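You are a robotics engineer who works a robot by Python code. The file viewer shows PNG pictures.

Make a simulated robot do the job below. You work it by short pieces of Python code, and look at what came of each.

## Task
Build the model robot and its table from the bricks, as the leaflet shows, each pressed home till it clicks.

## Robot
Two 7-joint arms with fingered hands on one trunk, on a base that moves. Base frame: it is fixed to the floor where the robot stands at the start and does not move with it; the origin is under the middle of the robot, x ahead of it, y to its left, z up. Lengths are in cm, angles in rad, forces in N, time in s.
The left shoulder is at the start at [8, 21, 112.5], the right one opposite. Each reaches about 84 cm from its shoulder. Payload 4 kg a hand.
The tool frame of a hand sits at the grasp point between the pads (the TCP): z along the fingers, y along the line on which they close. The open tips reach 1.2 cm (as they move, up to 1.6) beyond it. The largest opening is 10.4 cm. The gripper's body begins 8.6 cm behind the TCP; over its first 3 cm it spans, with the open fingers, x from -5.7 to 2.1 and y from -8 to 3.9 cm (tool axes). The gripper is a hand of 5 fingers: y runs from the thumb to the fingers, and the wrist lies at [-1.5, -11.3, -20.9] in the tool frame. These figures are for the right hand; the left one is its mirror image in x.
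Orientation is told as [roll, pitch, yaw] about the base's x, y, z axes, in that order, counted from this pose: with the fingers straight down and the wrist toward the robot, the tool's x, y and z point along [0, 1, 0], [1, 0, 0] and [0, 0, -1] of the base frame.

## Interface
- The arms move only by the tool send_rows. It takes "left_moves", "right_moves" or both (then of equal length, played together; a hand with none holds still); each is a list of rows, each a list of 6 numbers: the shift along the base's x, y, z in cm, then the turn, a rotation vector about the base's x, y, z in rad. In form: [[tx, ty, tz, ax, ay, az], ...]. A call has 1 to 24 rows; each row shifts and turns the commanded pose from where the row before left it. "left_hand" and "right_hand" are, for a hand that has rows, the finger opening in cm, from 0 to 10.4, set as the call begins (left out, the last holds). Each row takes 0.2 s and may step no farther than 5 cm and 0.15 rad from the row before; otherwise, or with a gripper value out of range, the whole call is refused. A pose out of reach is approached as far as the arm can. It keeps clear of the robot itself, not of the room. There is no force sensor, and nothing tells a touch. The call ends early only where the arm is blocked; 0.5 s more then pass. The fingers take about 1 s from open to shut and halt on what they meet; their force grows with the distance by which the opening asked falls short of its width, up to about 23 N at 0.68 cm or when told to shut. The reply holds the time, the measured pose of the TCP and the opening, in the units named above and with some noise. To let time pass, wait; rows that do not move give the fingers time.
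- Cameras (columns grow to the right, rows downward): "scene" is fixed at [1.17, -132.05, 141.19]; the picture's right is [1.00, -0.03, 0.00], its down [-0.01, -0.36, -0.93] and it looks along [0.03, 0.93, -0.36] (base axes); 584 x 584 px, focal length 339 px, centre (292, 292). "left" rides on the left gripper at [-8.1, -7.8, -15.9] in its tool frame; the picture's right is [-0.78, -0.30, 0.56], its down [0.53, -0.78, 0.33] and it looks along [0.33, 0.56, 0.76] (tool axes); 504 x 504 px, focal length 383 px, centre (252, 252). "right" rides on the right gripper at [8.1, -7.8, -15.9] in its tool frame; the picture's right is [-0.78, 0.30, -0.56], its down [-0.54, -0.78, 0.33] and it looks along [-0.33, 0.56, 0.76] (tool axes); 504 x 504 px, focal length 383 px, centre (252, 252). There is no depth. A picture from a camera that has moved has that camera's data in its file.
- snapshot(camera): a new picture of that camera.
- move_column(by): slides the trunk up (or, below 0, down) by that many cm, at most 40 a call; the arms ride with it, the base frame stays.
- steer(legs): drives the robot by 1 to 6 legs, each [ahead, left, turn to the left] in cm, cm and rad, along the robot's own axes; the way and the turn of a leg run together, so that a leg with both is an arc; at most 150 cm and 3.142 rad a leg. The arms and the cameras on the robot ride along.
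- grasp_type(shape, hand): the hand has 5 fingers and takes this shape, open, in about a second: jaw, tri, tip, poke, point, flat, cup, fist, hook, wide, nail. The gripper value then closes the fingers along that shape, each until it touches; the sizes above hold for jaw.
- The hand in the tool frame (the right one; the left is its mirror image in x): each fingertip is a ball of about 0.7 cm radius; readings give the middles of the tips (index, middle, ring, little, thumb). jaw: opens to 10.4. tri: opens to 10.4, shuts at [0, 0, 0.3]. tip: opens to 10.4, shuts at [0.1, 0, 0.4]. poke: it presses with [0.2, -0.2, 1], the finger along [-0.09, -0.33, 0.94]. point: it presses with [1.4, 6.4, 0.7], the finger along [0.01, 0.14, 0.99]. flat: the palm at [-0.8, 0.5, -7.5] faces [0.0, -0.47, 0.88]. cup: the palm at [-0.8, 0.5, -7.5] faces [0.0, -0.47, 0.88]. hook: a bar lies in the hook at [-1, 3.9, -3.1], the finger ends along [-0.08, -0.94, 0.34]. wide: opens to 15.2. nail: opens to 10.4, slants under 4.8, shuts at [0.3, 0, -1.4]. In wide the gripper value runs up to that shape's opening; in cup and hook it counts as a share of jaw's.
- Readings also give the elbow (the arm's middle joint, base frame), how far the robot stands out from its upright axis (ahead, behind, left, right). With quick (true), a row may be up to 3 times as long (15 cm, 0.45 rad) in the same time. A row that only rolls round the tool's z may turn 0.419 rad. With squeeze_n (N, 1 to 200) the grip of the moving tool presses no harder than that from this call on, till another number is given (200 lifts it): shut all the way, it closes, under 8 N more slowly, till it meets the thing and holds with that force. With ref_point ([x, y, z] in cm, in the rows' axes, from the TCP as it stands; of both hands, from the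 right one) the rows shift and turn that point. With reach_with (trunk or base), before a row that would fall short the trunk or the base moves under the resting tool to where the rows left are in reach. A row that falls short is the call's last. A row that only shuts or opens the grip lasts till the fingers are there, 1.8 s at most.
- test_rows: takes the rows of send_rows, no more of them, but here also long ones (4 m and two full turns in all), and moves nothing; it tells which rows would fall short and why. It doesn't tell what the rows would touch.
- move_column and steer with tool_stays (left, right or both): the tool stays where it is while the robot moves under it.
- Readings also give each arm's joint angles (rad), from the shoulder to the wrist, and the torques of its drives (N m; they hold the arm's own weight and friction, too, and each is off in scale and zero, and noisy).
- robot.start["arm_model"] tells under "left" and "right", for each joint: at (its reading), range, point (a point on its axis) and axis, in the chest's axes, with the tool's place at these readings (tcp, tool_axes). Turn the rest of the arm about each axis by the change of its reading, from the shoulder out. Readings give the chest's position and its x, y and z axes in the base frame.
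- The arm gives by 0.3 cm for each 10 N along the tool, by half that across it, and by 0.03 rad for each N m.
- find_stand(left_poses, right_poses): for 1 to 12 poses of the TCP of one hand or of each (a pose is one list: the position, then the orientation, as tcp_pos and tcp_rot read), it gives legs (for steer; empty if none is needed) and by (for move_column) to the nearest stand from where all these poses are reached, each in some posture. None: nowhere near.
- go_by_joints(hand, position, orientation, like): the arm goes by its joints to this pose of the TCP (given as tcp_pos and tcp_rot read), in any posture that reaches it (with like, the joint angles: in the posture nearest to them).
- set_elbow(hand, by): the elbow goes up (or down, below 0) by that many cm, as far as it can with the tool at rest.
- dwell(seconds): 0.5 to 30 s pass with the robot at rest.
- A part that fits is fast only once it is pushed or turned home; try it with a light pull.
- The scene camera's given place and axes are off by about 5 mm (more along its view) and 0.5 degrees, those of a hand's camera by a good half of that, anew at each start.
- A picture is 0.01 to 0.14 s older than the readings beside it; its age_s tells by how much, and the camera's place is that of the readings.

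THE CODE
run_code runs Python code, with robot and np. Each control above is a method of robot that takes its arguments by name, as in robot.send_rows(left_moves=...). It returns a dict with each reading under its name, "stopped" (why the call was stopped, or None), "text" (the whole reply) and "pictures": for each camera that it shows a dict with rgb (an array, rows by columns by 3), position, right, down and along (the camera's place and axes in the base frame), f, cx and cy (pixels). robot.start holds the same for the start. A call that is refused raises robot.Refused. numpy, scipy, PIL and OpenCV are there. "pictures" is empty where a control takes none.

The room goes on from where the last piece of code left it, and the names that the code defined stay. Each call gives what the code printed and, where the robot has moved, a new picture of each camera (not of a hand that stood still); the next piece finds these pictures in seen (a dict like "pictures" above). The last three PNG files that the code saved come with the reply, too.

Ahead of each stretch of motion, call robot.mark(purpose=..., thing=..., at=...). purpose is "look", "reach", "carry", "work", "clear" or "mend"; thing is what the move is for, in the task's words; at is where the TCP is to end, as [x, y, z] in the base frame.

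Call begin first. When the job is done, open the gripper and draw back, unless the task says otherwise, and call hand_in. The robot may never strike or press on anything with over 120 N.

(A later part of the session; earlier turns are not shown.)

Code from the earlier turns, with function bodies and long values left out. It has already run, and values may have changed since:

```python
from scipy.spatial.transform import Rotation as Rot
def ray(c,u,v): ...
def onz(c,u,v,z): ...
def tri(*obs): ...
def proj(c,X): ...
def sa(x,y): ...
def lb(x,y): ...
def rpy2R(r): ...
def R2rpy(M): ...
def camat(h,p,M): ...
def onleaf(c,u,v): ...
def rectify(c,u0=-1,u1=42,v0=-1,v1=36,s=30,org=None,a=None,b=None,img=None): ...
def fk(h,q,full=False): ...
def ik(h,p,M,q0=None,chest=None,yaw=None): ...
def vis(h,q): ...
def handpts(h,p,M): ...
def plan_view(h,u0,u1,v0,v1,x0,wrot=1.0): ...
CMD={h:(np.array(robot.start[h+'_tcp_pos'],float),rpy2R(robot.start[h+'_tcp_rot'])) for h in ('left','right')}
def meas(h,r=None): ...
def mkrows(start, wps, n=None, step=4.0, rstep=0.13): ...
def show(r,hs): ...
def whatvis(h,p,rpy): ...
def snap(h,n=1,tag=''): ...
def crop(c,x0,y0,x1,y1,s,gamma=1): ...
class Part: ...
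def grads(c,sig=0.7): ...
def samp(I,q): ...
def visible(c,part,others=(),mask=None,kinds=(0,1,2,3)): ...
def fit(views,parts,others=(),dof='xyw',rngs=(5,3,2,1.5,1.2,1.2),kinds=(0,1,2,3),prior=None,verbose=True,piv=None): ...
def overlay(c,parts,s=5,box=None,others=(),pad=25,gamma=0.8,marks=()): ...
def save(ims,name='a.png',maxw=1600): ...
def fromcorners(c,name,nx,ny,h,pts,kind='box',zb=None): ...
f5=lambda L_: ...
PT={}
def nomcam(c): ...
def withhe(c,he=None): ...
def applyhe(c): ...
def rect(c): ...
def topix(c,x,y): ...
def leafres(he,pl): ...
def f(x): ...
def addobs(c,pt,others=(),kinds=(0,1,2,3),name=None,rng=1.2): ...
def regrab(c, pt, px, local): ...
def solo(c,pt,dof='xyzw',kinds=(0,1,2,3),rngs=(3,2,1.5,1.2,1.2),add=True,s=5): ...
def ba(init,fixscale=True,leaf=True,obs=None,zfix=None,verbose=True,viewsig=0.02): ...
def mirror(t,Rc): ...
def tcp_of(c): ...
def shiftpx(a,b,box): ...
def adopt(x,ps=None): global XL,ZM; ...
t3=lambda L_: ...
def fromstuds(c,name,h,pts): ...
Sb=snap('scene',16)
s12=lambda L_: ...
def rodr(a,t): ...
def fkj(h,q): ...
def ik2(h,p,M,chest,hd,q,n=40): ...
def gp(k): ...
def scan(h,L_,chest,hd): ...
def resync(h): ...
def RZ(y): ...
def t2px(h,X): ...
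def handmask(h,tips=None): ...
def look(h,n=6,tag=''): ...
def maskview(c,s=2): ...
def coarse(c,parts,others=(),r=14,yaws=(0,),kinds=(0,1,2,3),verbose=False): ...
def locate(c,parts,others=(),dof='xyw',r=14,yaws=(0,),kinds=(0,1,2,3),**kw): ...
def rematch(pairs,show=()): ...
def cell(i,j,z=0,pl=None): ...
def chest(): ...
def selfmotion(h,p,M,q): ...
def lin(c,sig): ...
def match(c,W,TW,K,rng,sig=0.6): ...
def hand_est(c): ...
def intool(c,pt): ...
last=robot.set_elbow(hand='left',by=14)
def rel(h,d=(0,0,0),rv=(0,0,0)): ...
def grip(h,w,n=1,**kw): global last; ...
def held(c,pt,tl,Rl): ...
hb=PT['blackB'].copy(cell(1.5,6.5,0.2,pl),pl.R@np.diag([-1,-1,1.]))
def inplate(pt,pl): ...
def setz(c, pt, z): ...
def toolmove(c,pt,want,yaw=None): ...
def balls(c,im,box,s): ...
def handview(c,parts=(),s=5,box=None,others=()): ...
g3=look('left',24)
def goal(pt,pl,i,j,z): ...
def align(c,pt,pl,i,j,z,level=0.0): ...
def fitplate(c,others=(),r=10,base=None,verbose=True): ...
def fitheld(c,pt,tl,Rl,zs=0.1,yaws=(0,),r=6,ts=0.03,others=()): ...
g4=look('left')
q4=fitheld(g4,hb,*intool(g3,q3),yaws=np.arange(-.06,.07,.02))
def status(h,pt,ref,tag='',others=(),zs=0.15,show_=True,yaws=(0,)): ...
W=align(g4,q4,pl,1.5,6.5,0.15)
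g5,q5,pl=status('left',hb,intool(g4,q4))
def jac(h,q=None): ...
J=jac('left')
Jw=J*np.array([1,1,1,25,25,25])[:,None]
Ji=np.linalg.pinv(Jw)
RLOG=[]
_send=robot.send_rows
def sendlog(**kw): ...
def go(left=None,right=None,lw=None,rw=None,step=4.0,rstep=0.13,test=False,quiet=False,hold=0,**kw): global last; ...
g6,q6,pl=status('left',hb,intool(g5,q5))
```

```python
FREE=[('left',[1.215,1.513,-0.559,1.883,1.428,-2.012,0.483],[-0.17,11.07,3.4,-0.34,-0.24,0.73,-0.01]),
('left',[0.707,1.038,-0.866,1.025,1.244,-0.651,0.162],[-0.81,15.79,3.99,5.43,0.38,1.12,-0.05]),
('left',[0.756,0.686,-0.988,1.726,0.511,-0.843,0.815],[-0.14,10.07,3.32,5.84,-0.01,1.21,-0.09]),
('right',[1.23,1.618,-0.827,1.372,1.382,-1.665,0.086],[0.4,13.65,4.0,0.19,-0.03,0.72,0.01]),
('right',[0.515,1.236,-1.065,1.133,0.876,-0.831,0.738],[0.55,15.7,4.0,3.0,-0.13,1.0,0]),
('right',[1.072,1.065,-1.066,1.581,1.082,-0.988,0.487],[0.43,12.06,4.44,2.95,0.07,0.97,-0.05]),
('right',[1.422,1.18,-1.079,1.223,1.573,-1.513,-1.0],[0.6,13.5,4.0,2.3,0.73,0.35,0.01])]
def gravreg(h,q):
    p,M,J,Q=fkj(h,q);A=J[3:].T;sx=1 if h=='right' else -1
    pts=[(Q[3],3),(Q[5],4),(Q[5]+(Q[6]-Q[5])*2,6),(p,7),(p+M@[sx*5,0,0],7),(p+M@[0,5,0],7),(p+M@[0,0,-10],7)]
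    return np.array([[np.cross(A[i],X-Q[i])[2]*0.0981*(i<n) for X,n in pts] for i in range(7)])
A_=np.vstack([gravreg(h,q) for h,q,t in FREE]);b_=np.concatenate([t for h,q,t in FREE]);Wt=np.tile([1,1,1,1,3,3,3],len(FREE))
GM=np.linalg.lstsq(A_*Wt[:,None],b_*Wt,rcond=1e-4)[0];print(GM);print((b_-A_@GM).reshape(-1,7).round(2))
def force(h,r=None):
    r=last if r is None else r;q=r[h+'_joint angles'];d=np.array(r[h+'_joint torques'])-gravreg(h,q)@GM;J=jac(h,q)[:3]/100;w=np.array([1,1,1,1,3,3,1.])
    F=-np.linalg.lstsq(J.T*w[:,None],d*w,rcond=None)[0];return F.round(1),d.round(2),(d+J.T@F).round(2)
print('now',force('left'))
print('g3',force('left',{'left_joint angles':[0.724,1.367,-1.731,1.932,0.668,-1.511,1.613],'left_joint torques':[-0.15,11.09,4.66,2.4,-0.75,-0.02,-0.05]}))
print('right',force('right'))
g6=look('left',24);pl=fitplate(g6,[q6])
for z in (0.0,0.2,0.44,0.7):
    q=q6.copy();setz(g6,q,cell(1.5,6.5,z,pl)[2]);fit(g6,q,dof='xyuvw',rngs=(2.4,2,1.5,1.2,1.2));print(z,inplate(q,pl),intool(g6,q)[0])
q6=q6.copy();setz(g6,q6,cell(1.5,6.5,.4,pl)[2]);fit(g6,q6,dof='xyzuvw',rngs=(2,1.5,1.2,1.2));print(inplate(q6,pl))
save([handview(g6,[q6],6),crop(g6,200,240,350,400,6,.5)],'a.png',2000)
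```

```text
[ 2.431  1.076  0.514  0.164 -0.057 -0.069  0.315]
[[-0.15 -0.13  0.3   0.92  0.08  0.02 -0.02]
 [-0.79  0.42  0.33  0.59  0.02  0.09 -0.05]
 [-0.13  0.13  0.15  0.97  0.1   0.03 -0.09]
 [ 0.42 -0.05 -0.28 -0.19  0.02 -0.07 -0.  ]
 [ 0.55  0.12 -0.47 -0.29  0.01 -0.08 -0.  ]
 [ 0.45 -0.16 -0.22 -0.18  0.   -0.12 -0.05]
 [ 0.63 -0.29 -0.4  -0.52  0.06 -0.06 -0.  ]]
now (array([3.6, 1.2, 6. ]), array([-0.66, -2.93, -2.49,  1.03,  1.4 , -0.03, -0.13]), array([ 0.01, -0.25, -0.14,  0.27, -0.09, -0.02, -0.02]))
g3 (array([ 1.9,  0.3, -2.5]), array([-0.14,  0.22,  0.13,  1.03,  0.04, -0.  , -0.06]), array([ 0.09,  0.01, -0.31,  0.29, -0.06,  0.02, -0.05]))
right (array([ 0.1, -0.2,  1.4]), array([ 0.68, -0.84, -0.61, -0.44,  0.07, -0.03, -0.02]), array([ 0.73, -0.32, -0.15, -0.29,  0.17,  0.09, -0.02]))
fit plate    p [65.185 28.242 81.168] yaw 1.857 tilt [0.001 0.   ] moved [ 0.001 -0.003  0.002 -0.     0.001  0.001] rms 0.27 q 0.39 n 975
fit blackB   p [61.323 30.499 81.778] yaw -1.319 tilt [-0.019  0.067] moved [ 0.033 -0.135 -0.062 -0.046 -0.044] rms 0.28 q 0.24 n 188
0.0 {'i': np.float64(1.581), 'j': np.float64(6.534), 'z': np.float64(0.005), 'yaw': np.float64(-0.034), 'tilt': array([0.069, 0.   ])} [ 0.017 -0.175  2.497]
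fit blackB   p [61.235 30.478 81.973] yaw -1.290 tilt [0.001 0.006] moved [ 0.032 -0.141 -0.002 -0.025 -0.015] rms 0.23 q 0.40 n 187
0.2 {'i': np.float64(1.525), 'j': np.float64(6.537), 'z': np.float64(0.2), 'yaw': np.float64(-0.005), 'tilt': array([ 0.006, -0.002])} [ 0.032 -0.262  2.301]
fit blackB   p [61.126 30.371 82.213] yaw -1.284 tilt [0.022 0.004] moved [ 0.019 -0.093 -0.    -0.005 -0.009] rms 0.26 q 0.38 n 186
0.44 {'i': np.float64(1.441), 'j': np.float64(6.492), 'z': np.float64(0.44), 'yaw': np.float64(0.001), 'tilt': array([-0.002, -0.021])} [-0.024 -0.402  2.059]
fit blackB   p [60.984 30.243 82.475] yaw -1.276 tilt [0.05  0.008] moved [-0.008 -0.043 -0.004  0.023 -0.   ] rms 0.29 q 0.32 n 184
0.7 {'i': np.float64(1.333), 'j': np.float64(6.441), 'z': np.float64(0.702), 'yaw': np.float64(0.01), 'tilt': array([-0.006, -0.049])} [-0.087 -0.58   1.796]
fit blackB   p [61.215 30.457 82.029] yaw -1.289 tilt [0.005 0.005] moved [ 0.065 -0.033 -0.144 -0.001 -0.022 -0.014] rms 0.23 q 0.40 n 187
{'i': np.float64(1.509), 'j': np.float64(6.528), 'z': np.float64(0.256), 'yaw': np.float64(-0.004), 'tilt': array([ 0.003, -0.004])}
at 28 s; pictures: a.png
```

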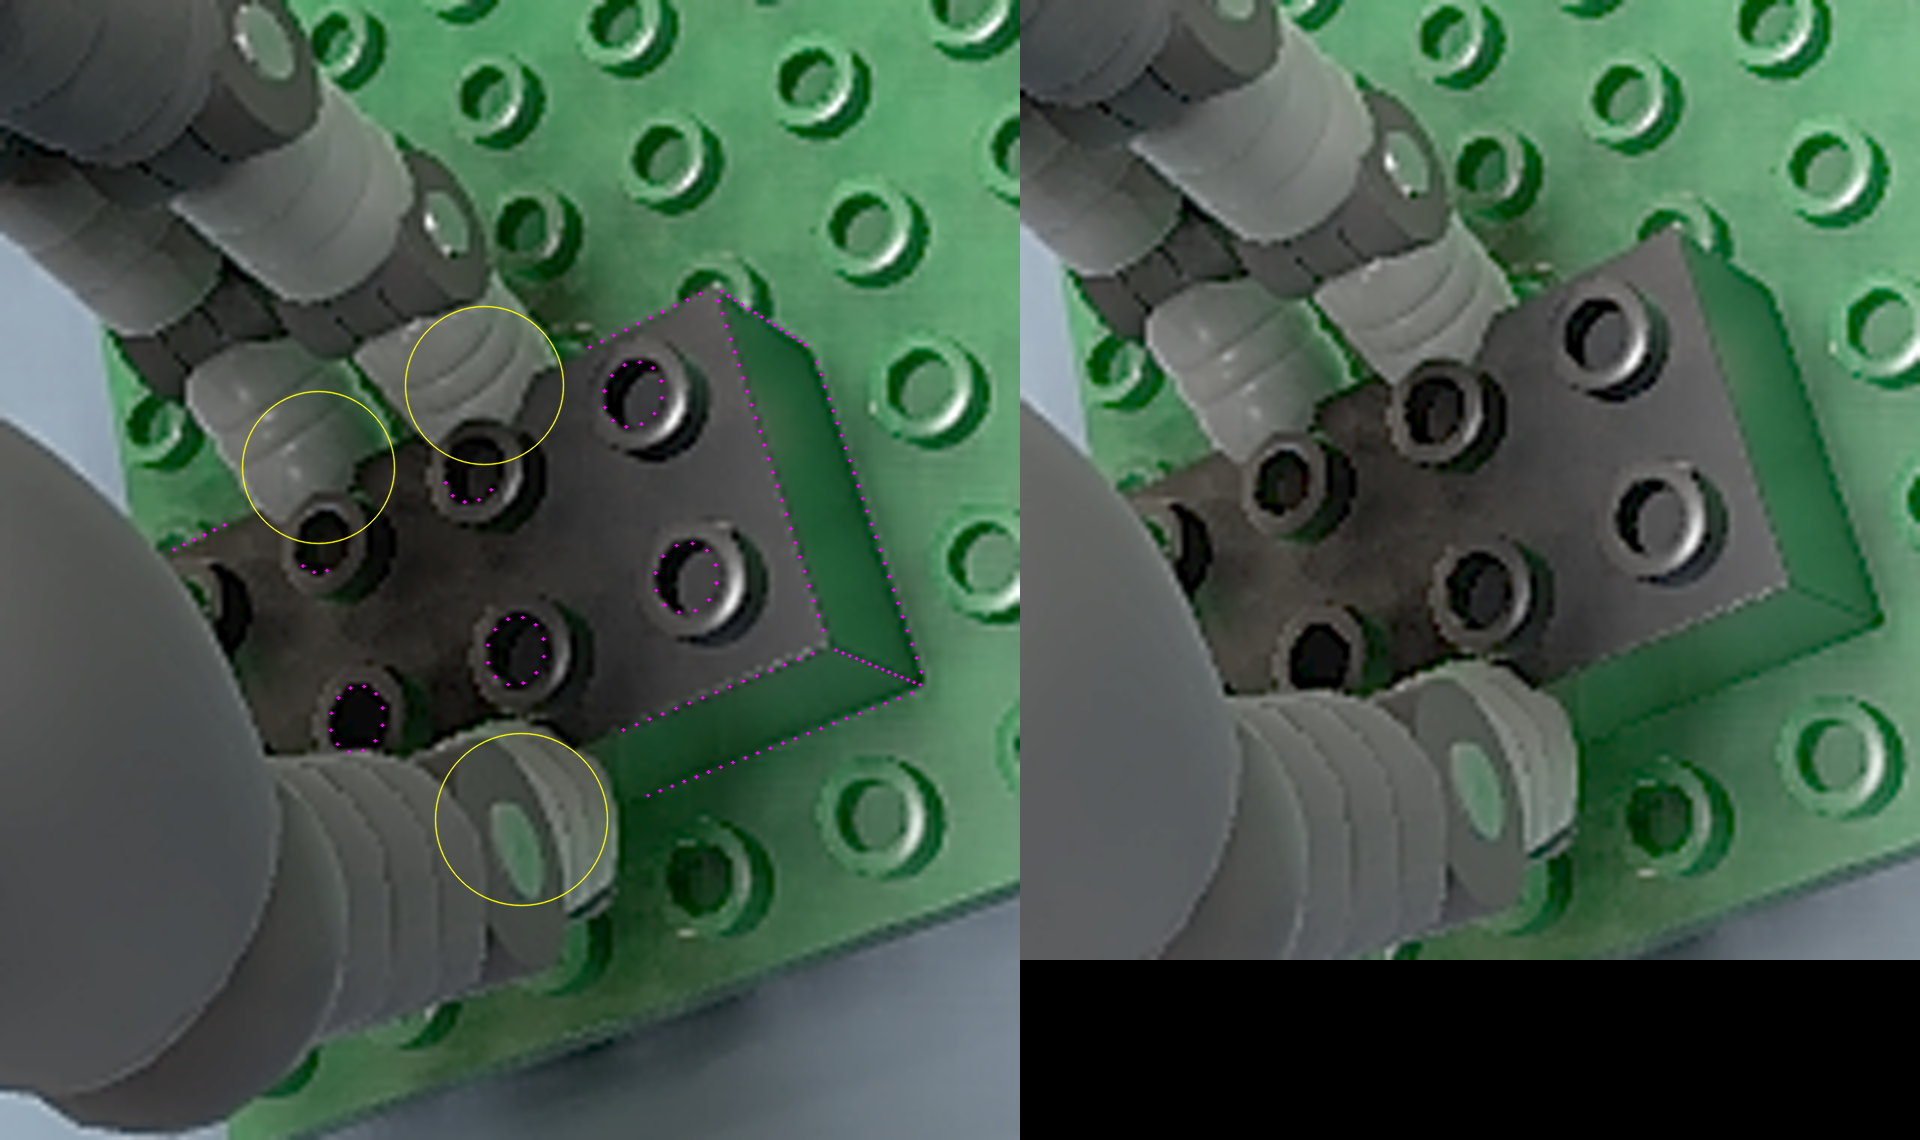

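```python
FREE.append(('left',[0.724,1.367,-1.731,1.932,0.668,-1.511,1.613],[-0.15,11.09,4.66,2.4,-0.75,-0.02,-0.05]))
def fitgrav():
    global GM,GZ
    rows=[]
    for h,q,t in FREE: rows.append(np.hstack([gravreg(h,q),np.eye(7)*(h=='left'),np.eye(7)*(h=='right')]))
    A_=np.vstack(rows);b_=np.concatenate([t for h,q,t in FREE]);Wt=np.tile([1,1,1,1,3,3,3],len(FREE))
    x=np.linalg.lstsq(np.vstack([A_*Wt[:,None],0.3*np.eye(21)[7:]]),np.r_[b_*Wt,np.zeros(14)],rcond=1e-4)[0];GM=x[:7];GZ={'left':x[7:14],'right':x[14:]}
fitgrav()
def force(h,r=None):
    r=last if r is None else r;q=r[h+'_joint angles'];d=np.array(r[h+'_joint torques'])-gravreg(h,q)@GM-GZ[h];J=jac(h,q)[:3]/100;w=np.array([1,1,1,1,3,3,1.])
    return (-np.linalg.lstsq(J.T*w[:,None],d*w,rcond=None)[0]).round(1)
def addfree(h): FREE.append((h,last[h+'_joint angles'],last[h+'_joint torques']));fitgrav()
def show(r,hs):
    for h in hs:
        p,M=meas(h,r);cp,cM=CMD[h]
        print(h,'t',r['t'],'pos',p,'rot',np.array(r[h+'_tcp_rot']),'err',(p-cp).round(2),Rot.from_matrix(M@cM.T).as_rotvec(),'w',r[h+'_grip_width'],'F',force(h,r),'el',np.round(r[h+'_elbow']),r['stopped'] or '')
print(force('left'))
go(left=[rel('left',(0,0,0.01))],lw=3.8,squeeze_n=8,hold=1)
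print(last['left_fingertips'])
g7=look('left');q7=q6.copy();locate(g7,q7,dof='xyzuvw',prior={'z':.2,'u':.02,'v':.02});pl=fitplate(g7,[q7],base=pl);print(inplate(q7,pl),intool(g7,q7)[0])
W=toolmove(g7,q7,(0,0,4.25));print(W[0]-CMD['left'][0])
go(left=[W],step=1.1)
go(left=[rel('left',(0,0,0.001))],lw=0.6,hold=2);print(last['left_fingertips']);addfree('left')
g8=look('left');q8=q7.copy();locate(g8,q8,dof='xyzuvw',prior={'z':.1,'u':.02,'v':.02});pl=fitplate(g8,[q8],base=pl);print(inplate(q8,pl),intool(g8,q8)[0])
save([handview(g7,[q7],5),handview(g8,[q8],5)],'a.png',2000)
```

```text
[2.  0.7 8.2]
left t 28.7 pos [61.35 30.43 84.  ] rot [ 0.004 -0.003  0.394] err [-0.21 -0.09 -0.  ] [ 0.002  0.002 -0.   ] w 3.9 F [-0.1  0.1  0.5] el [ 41.  56. 106.] 
[[-0.77, 2.61, 0.41], [0.74, 2.64, 0.44], [2.42, -0.78, -5.53], [3.6, -0.76, -6.17], [0.03, -2.7, 0.39]]
fit blackB   p [61.292 30.631 82.053] yaw -1.291 tilt [0.001 0.002] moved [ 0.003 -0.014  0.024  0.003 -0.003 -0.002] rms 0.22 q 0.47 n 241
fit plate    p [65.268 28.409 81.157] yaw 1.850 tilt [ 0.003 -0.   ] moved [ 0.    -0.002  0.009  0.     0.001  0.   ] rms 0.28 q 0.39 n 975
{'i': np.float64(1.493), 'j': np.float64(6.521), 'z': np.float64(0.285), 'yaw': np.float64(0.0), 'tilt': array([0.003, 0.001])} [ 0.015 -0.047  1.934]
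[-0.047 -0.017  2.316]
left t 29.8 pos [61.38 30.56 86.45] rot [ 0.004 -0.003  0.394] err [-0.13  0.05  0.13] [ 0.002  0.002 -0.   ] w 3.9 F [ 1.1 -0.3 -0.6] el [ 41.  57. 108.] 
left t 31.7 pos [61.37 30.55 86.42] rot [ 0.004 -0.003  0.394] err [-0.14  0.04  0.1 ] [ 0.002  0.002 -0.   ] w 0.75 F [0.1 0.  0.6] el [ 41.  57. 108.] 
[[-0.85, 1.11, 0.34], [0.85, 1.02, 0.45], [2.53, -0.73, -5.57], [3.6, -0.76, -6.17], [-0.01, -0.98, 0.18]]
fit blackB   p [61.274 30.497 82.052] yaw -1.296 tilt [-0.003  0.001] moved [ 0.041 -0.008 -0.001  0.001 -0.004 -0.005] rms 0.23 q 0.40 n 239
fit plate    p [65.23  28.252 81.219] yaw 1.850 tilt [0.003 0.   ] moved [-0.    -0.001  0.008 -0.     0.001  0.   ] rms 0.26 q 0.41 n 1072
{'i': np.float64(1.508), 'j': np.float64(6.53), 'z': np.float64(0.222), 'yaw': np.float64(-0.004), 'tilt': array([0.002, 0.005])} [-0.03  -0.026  4.323]
at 32 s; pictures: scene, left, a.png
```

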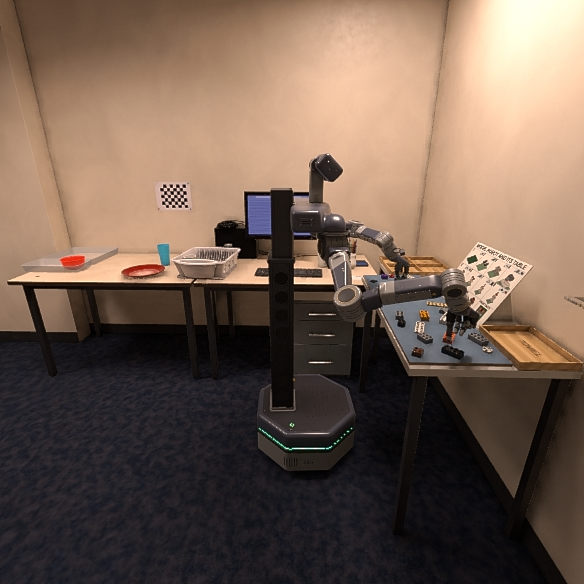

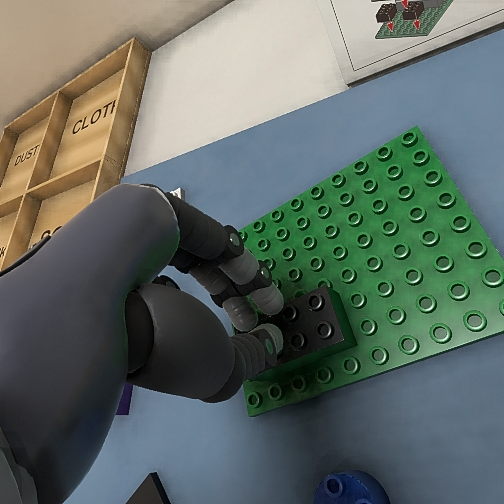

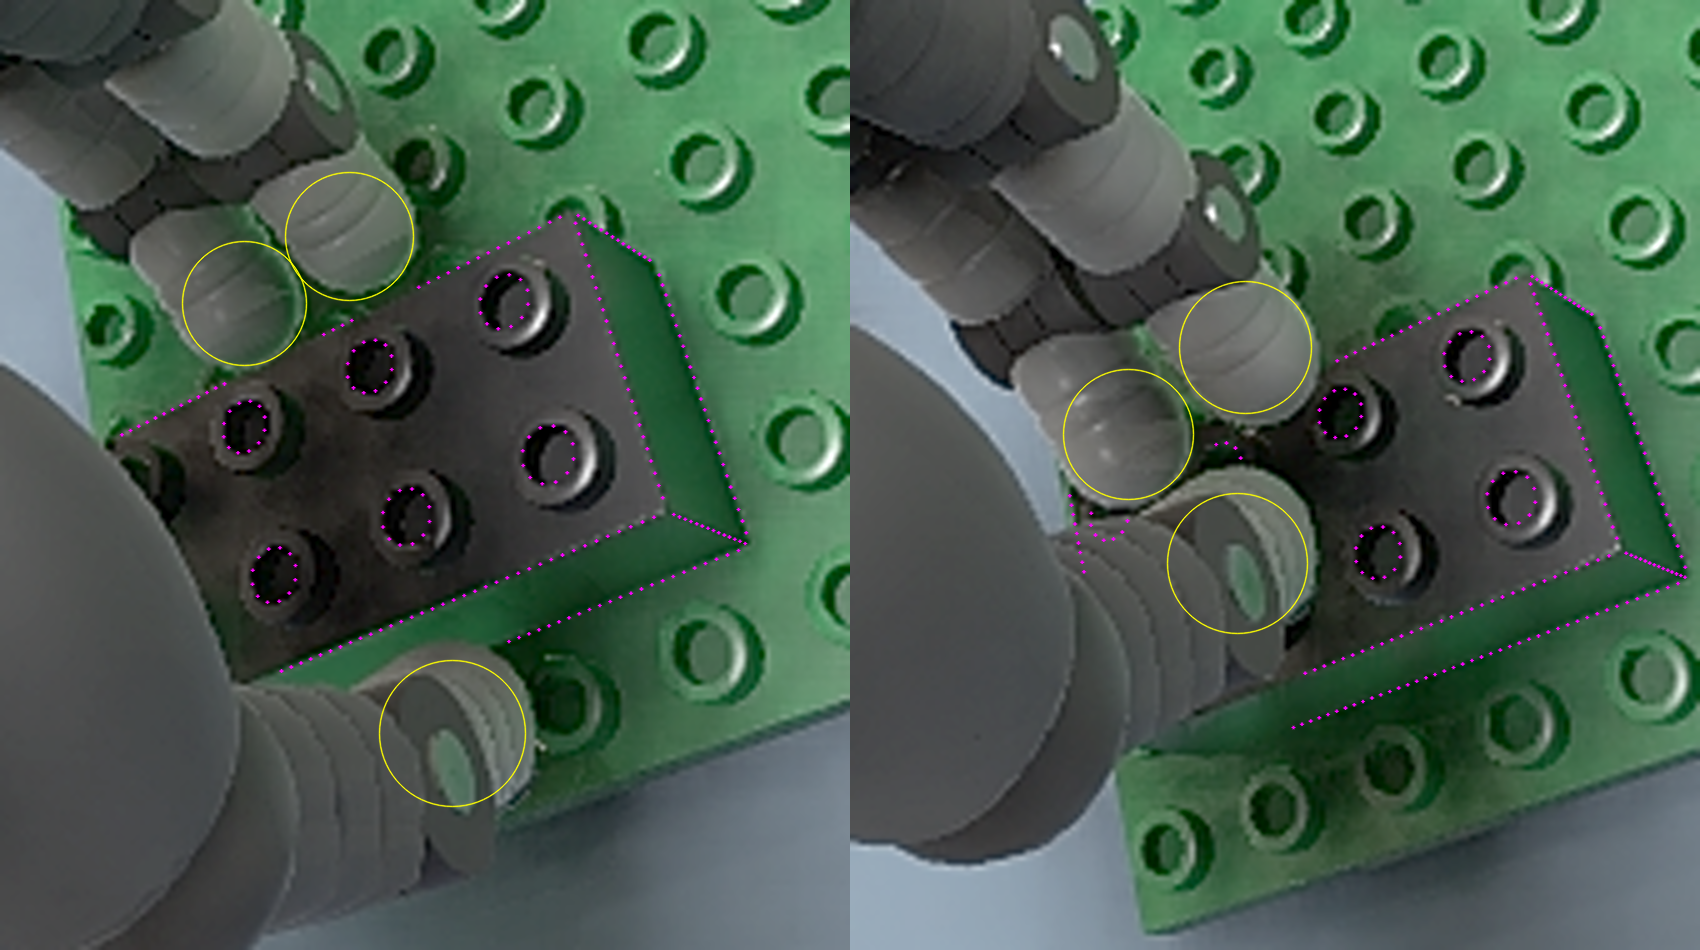

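```python
A,B=RLOG[0][0],RLOG[1][0]
dq=np.array(A['left_joint angles'])-B['left_joint angles'];dt=np.array(A['left_joint torques'])-B['left_joint torques'];print(dq,dt,A['chest position'],B['chest position'])
def seat(c,pt,pl,i,j,others=(),zs=np.arange(-0.1,0.61,0.05)):
    """height of a part that sits on its studs (x, y known), by a 1-dof fit"""
    best=[]
    for z in zs:
        q=goal(pt,pl,i,j,z);X,T,K=visible(c,q,others);m,n,w=match(c,q.p+X@q.R.T,T@q.R.T,K,1.2);r=((proj(c,q.p+X@q.R.T)-m)*n).sum(1);best.append((w/(1+(r/.4)**2)).sum()/len(w))
    q=goal(pt,pl,i,j,zs[int(np.argmax(best))]);fit(c,q,others,dof='z',rngs=(1.2,1.2),verbose=False);return round(float(inplate(q,pl)['z']),3),round(max(best),2),q
print(seat(g7,q7,fitplate(g7,[q7],base=pl),1.5,6.5)[:2],seat(g8,q8,pl,1.5,6.5)[:2])
robot.mark(purpose='work',thing='first black 2x4 brick',at=list(CMD['left'][0]+[0,0,-1.6]))
ims=[]
for dz in (-0.9,-0.4,-0.4):
    go(left=[rel('left',(0,0,dz))],step=0.5);c=look('left',4);pl=fitplate(c,[q8],base=pl,verbose=False);z,s,q=seat(c,q8,pl,1.5,6.5)
    print('  seat',z,s,'in tool',intool(c,q)[0],'tips',[last['left_fingertips'][k] for k in (0,1,4)],'plate',pl.p,round(pl.yaw,3));ims.append(handview(c,[q],3))
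    if force('left')[2]>25: break
save(ims)
```

```text
[ 0.002  0.004  0.007  0.     0.002 -0.002 -0.002] [-0.48 -2.75 -2.63  0.13  1.32 -0.06 -0.05] [12.41, 14.37, 112.47] [12.44, 14.37, 112.45]
fit plate    p [65.264 28.409 81.166] yaw 1.850 tilt [0.004 0.   ] moved [ 0.001 -0.002  0.005 -0.     0.001  0.   ] rms 0.27 q 0.39 n 975
(0.253, np.float64(0.35)) (0.25, np.float64(0.28))
left t 32.4 pos [61.42 30.46 85.5 ] rot [ 0.002 -0.009  0.394] err [-0.09 -0.05  0.08] [ 0.002 -0.004 -0.   ] w 0.67 F [1.2 1.2 6. ] el [ 41.  56. 107.] 
  seat 0.284 0.29 in tool [-0.063 -0.151  3.501] tips [[-0.85, 1.11, 0.34], [0.85, 1.02, 0.45], [0.01, -1.06, 0.31]] plate [65.132 28.274 81.131] 1.85
left t 33.1 pos [61.49 30.65 85.33] rot [ 0.004 -0.008  0.394] err [-0.02  0.14  0.31] [ 0.004 -0.002 -0.   ] w 0.68 F [ 0.6  1.8 11.4] el [ 41.  56. 107.] 
  seat 0.23 0.25 in tool [-0.048 -0.305  3.439] tips [[-0.94, 0.99, 0.39], [0.99, 0.97, 0.25], [0.04, -1.19, 0.32]] plate [65.174 28.344 81.216] 1.85
left t 33.7 pos [61.62 30.56 85.03] rot [ 0.    -0.011  0.395] err [0.11 0.05 0.41] [ 0.001 -0.006  0.001] w 0.69 F [ 2.7  1.4 10.4] el [ 41.  57. 107.] 
  seat 0.168 0.3 in tool [-0.    -0.333  3.042] tips [[-0.92, 1.05, 0.38], [0.85, 1.08, 0.42], [-0.03, -1.06, 0.3]] plate [65.226 28.351 81.253] 1.849
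at 34 s; pictures: scene, left, a.png
```

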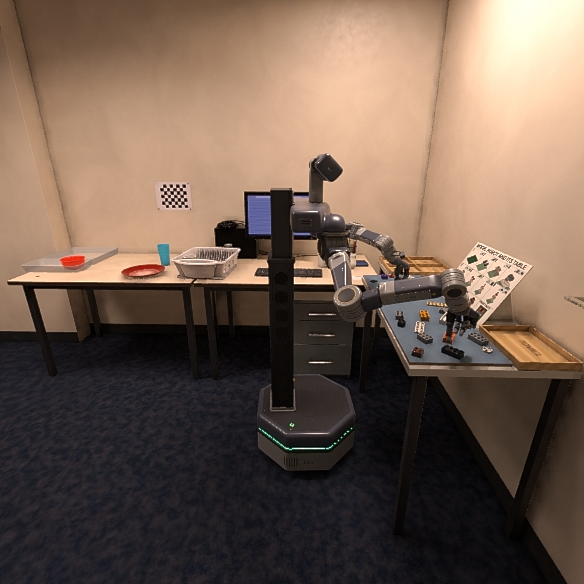

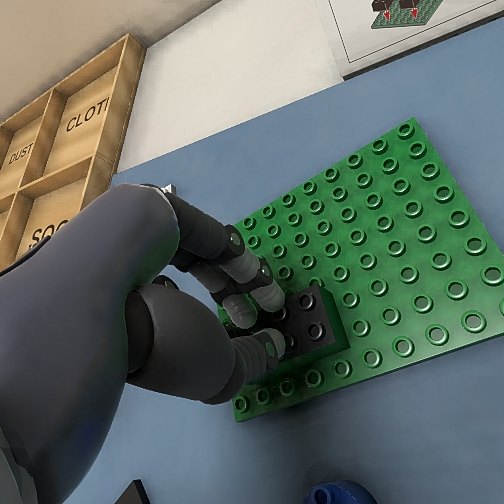

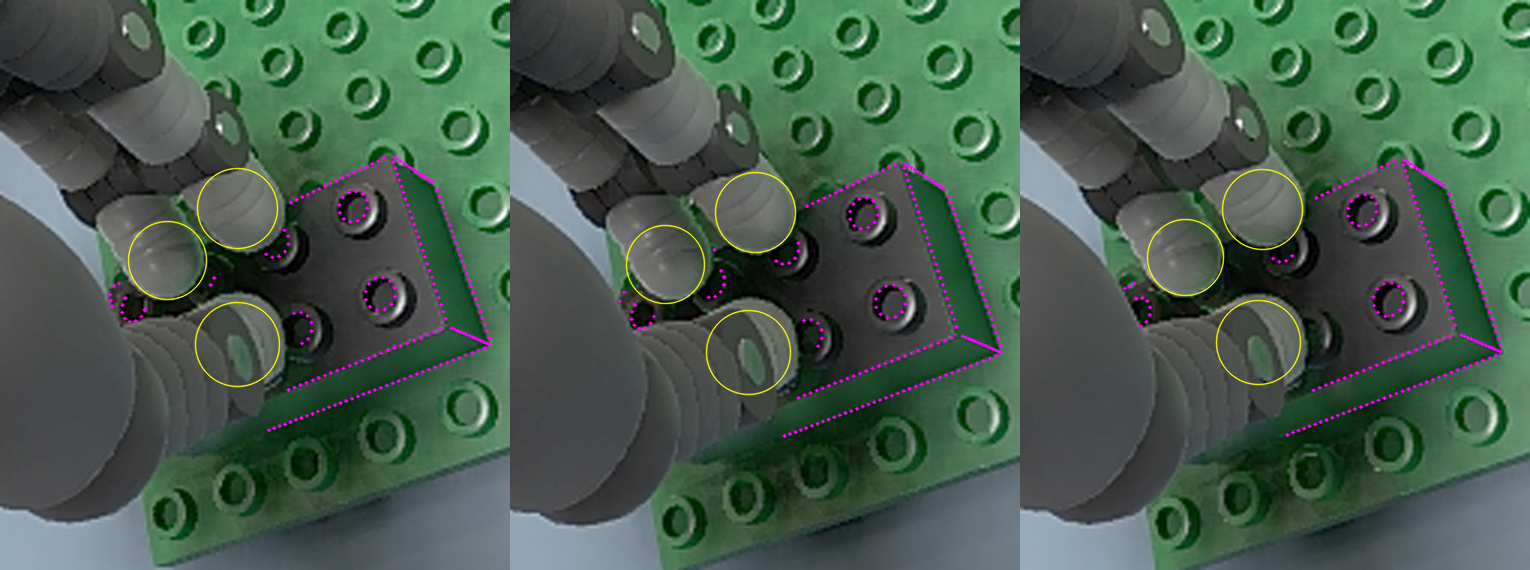

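```python
ims=[]
for dz in (-0.4,-0.4,-0.4):
    go(left=[rel('left',(0.25*dz,0.15*dz,dz))],step=0.5);c=look('left',4);pl=fitplate(c,[q8],base=pl,verbose=False);z,s,q=seat(c,q8,pl,1.5,6.5)
    print('  seat',z,s,'in tool',intool(c,q)[0],'tips',[last['left_fingertips'][k] for k in (0,1,4)],'plate',pl.p,round(pl.yaw,3));ims.append(handview(c,[q],3))
    if force('left')[2]>38 or z<0.05: break
save(ims)
```

```text
left t 34.4 pos [61.57 30.56 84.9 ] rot [ 0.001 -0.014  0.396] err [0.16 0.11 0.68] [ 0.003 -0.009  0.002] w 0.72 F [ 3.4  2.9 15.1] el [ 41.  56. 107.] 
  seat -0.016 0.38 in tool [-0.019 -0.332  3.101] tips [[-0.92, 1.05, 0.38], [0.85, 1.08, 0.42], [-0.03, -1.06, 0.3]] plate [65.316 28.342 81.265] 1.851
at 34 s; pictures: scene, a.png
```

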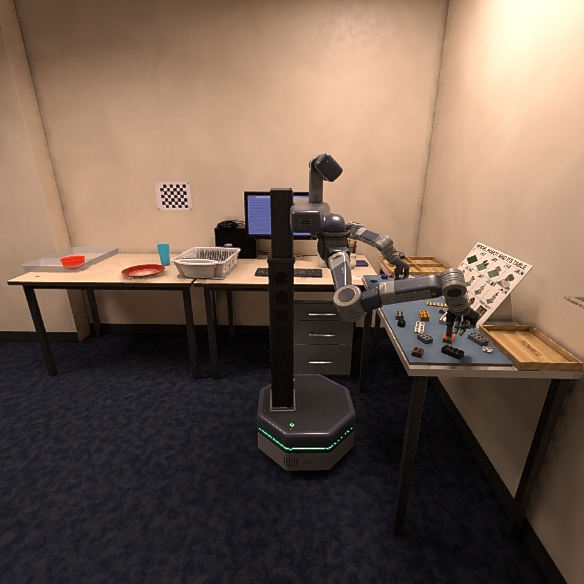

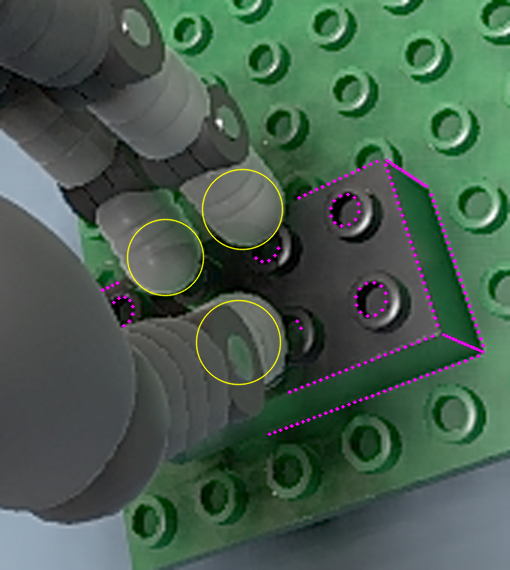

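```python
go(left=[rel('left',(0,0,-0.25))],step=0.5)
robot.mark(purpose='clear',thing='first black 2x4 brick',at=list(CMD['left'][0]+[0,0,5]))
go(left=[rel('left',(0.1,0.06,1.6)),rel('left',(0.6,1.5,6))],step=2.5,lw=6);addfree('left')
c=look('left');pl=fitplate(c,[q8],base=pl);z,s,q=seat(c,q8,pl,1.5,6.5);print('seat',z,s)
PT['plate'].p[:2]=pl.p[:2];PT['plate'].R=Rot.from_euler('z',pl.yaw).as_matrix()
BUILT={}  # name -> (i,j,z,quarter turns)
def addbuilt(name,q,pl,i,j,z): BUILT[name]=(i,j,z,int(np.round(Rot.from_matrix(pl.R.T@q.R).as_euler('zyx')[0]/(np.pi/2))))
def model(pl,skip=()): return [PT[n].copy(cell(i,j,z,pl),pl.R@Rot.from_euler('z',k*np.pi/2).as_matrix()) for n,(i,j,z,k) in BUILT.items() if n not in skip]
addbuilt('blackB',q,pl,1.5,6.5,0)
save([overlay(c,model(pl),6,pad=30)])
# right hand: where is its brick?
b=look('right');locate(b,PT['blackA']);print(intool(b,PT['blackA'])[0])
```

```text
left t 35.0 pos [61.52 30.58 84.77] rot [ 0.001 -0.014  0.396] err [0.11 0.13 0.8 ] [ 0.003 -0.009  0.002] w 0.79 F [ 3.2  3.2 17.4] el [ 41.  56. 107.] 
left t 36.0 pos [61.68 31.95 89.82] rot [ 0.003 -0.002  0.393] err [-0.33  0.   -0.15] [ 0.001  0.003 -0.001] w 6.01 F [ 0.9  0.1 -1.1] el [ 41.  57. 110.] 
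fit plate    p [65.24  28.362 81.276] yaw 1.852 tilt [0.004 0.001] moved [-0.003 -0.004  0.006  0.     0.     0.   ] rms 0.27 q 0.42 n 1219
seat -0.017 0.38
fit blackA   p [ 57.779 -34.843  81.301] yaw -0.883 tilt [0. 0.] moved [-0.053 -0.013  0.   ] rms 0.26 q 0.42 n 311
[-0.244  0.238  7.438]
at 36 s; pictures: scene, left, a.png
```

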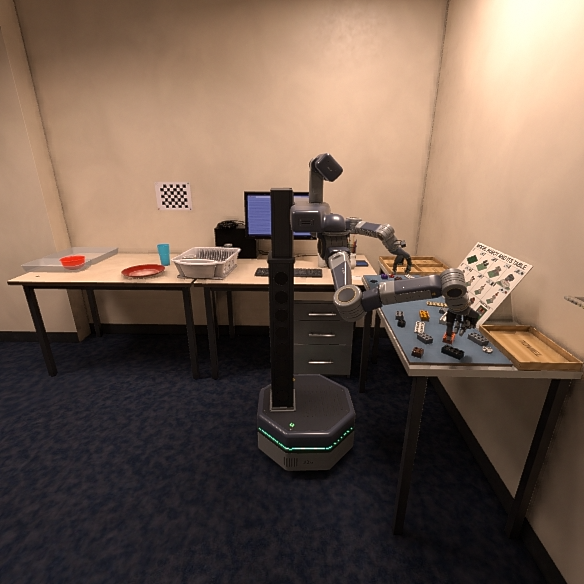

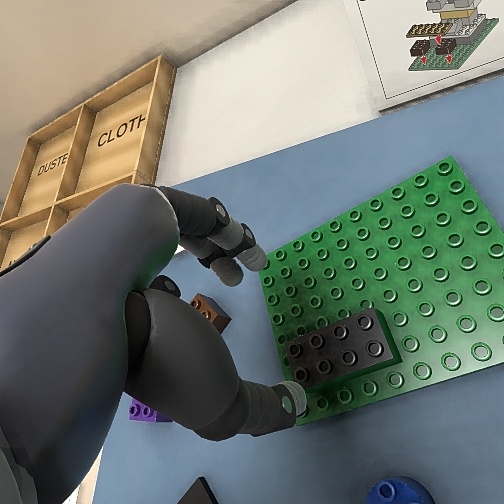

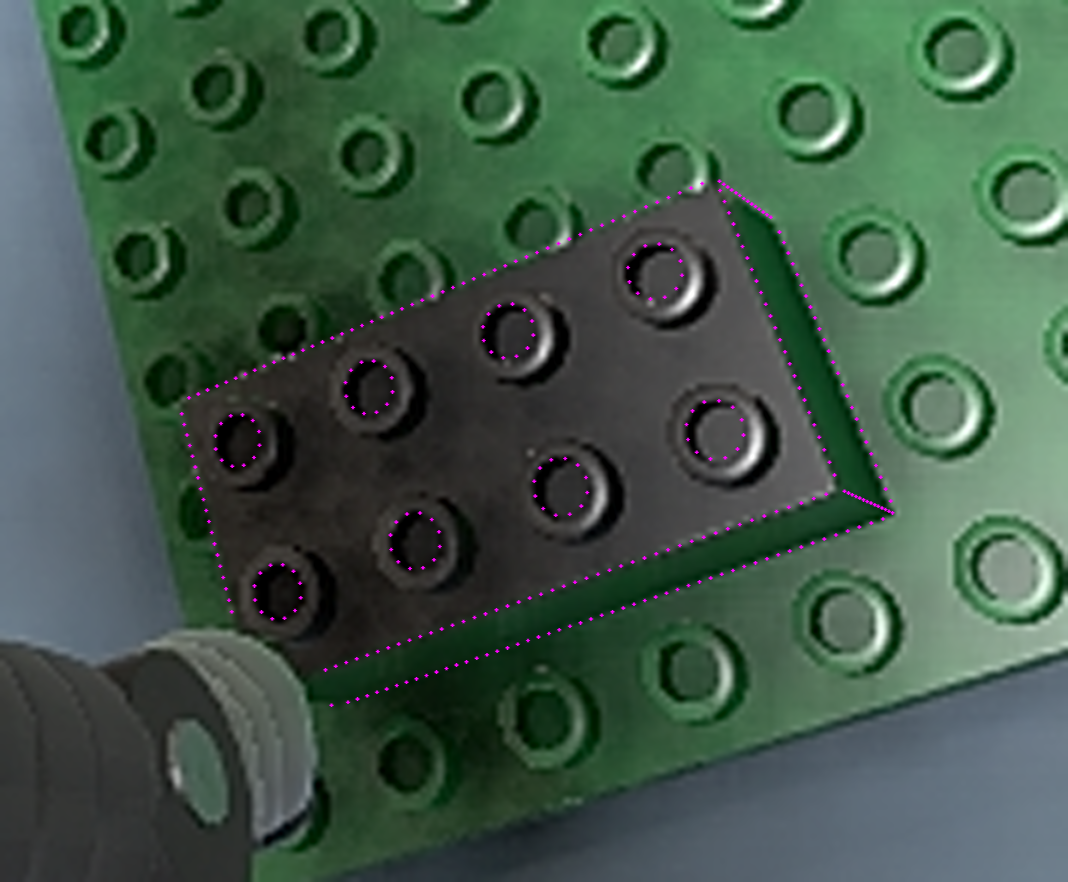

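```python
W=toolmove(b,PT['blackA'],(0,0,1.65),PT['blackA'].yaw+np.pi/2)
HLW=(PT['wplB'].p+[0,0,8.0],RZ(PT['wplB'].yaw))
robot.mark(purpose='reach',thing='second black 2x4 brick',at=list(W[0]))
go(left=[(CMD['left'][0]+[3,4,2],RZ(0.0)),(HLW[0]+[-2,-2,1.5],RZ(-1.05)),HLW],right=[W],lw=10.4,rw=4.4,rstep=0.145)
addfree('left');addfree('right')
b=look('right');q=PT['blackA'].copy();locate(b,q);print(intool(b,q)[0])
ims=[handview(b,[q],4)]
def grip(h,w,n=1,**kw):
    global last
    last=sendlog(**{h+'_moves':[[0.]*6]*n,h+'_hand':float(w)},**kw);show(last,[h]);t=np.array(last[h+'_fingertips']);print('   tips',t[[0,1,4]].tolist())
grip('right',2.8,squeeze_n=8)
b1=look('right');q1=q.copy();locate(b1,q1,yaws=(-.04,-.02,0,.02,.04));print(intool(b1,q1)[0]);ims.append(handview(b1,[q1],4))
save(ims)
```

```text
left t 40.0 pos [73.05 46.47 89.41] rot [ 0.001  0.001 -1.375] err [-0.09 -0.02 -0.02] [ 0.001 -0.001 -0.001] w 9.71 F [0.  0.  0.7] el [ 42.  55. 108.] 
right t 40.0 pos [ 57.8  -34.64  82.95] rot [ 0.002 -0.003  0.688] err [0.1  0.12 0.31] [ 0.004 -0.003 -0.003] w 4.43 F [0.4 0.1 0.1] el [ 22. -33.  98.] 
fit blackA   p [ 57.735 -34.762  81.301] yaw -0.885 tilt [0. 0.] moved [ 0.018 -0.048 -0.001] rms 0.32 q 0.29 n 249
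[-0.118 -0.081  1.641]
right t 42.1 pos [ 57.88 -34.58  83.19] rot [ 0.001 -0.004  0.691] err [0.18 0.18 0.55] [ 0.004 -0.004  0.   ] w 2.92 F [1.1 0.4 6. ] el [ 22. -32.  97.] 
   tips [[0.8, 2.01, 0.38], [-0.9, 2.12, 0.38], [0.11, -1.98, 0.2]]
fit blackA   p [ 57.886 -34.75   81.301] yaw -0.883 tilt [0. 0.] moved [-0.006 -0.029  0.002] rms 0.31 q 0.28 n 195
[-0.14  -0.124  1.917]
at 43 s; pictures: scene, right, left, a.png
```

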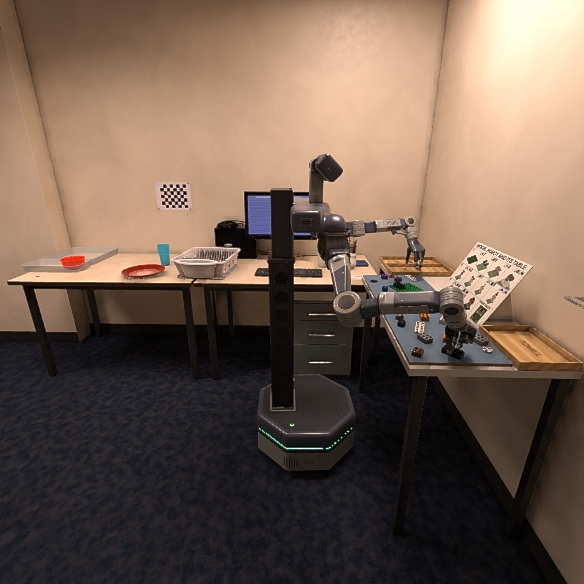

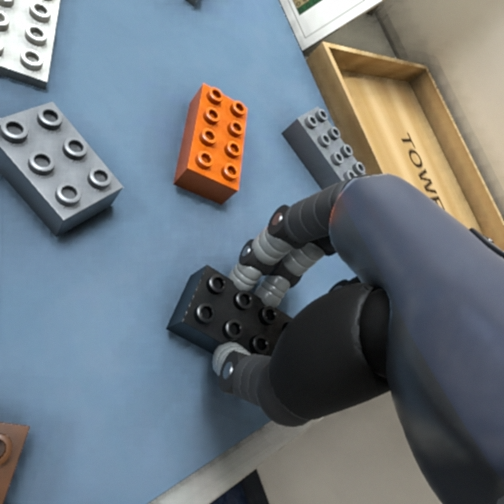

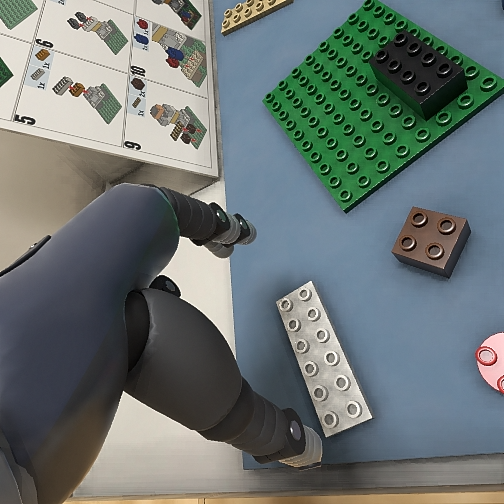

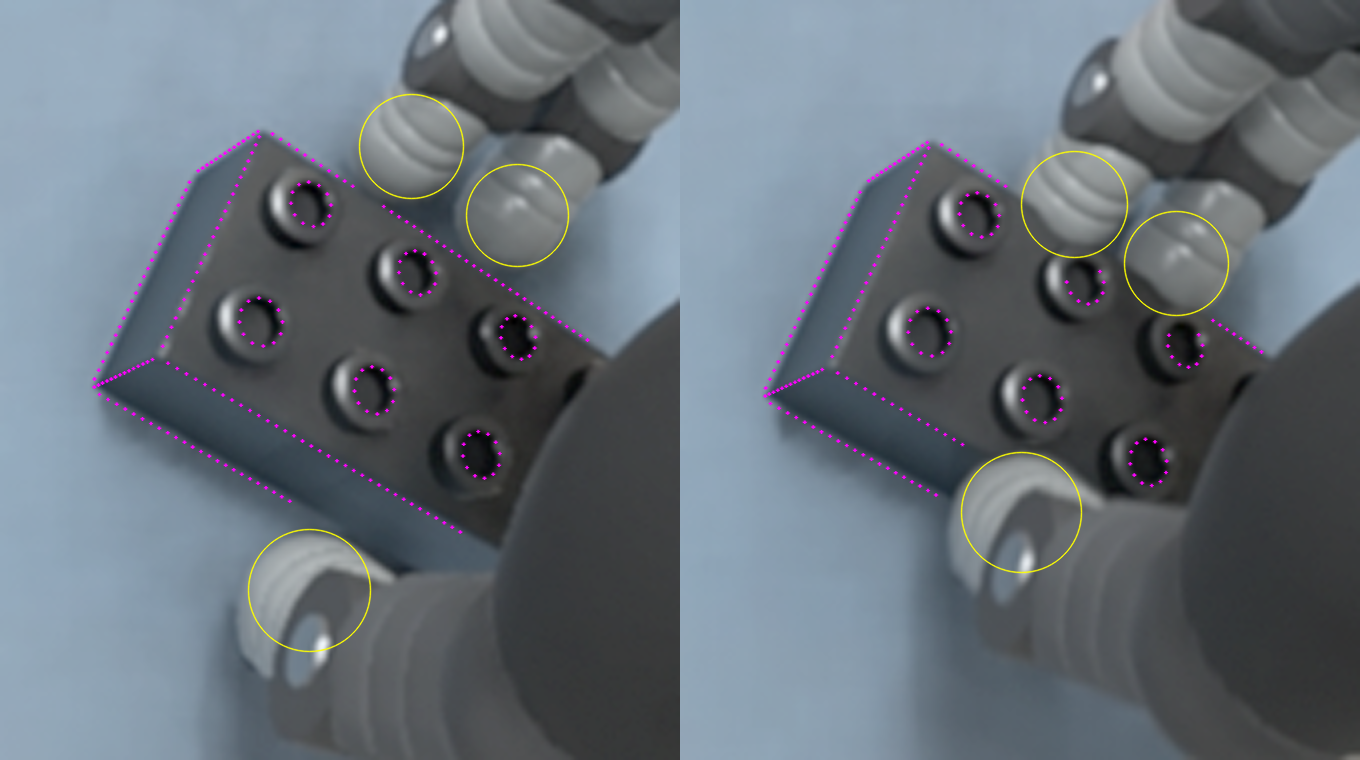

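```python
S1=snap('scene',16);S1['cx']=Sb['cx'];S1['cy']=Sb['cy']
robot.mark(purpose='carry',thing='second black 2x4 brick',at=list(cell(5.5,6.5,2)))
go(right=[rel('right',(0,0,1.8))],step=0.9,hold=1);print(last['right_fingertips'])
b2=look('right');q2=fitheld(b2,PT['blackA'],*intool(b1,q1),zs=0.5,r=12,yaws=(-.04,-.02,0,.02,.04))
S2=snap('scene',16)
save([crop(S1,435,325,475,365,14,.6),crop(S2,435,325,475,365,14,.6),handview(b2,[q2],4)],maxw=2000)
```

```text
right t 46.7 pos [ 57.71 -34.63  84.57] rot [ 0.001 -0.001  0.691] err [0.01 0.13 0.13] [ 0.002 -0.002  0.   ] w 2.58 F [ 0.  -0.1  0.4] el [ 22. -33.  99.] 
[[0.93, 2.11, 0.34], [-0.9, 2.12, 0.38], [-2.44, -0.72, -5.57], [-3.61, -0.95, -6.21], [0.04, -2.17, 0.33]]
fit blackA   p [ 56.956 -35.017  82.741] yaw -0.906 tilt [ 0.005 -0.003] moved [ 0.048 -0.094 -0.082  0.001  0.003 -0.024] rms 0.35 q 0.15 n 224
   in tool [ 0.179 -0.807  1.998] rot [ 3.117 -0.003 -3.137]
at 48 s; pictures: scene, right, a.png
```

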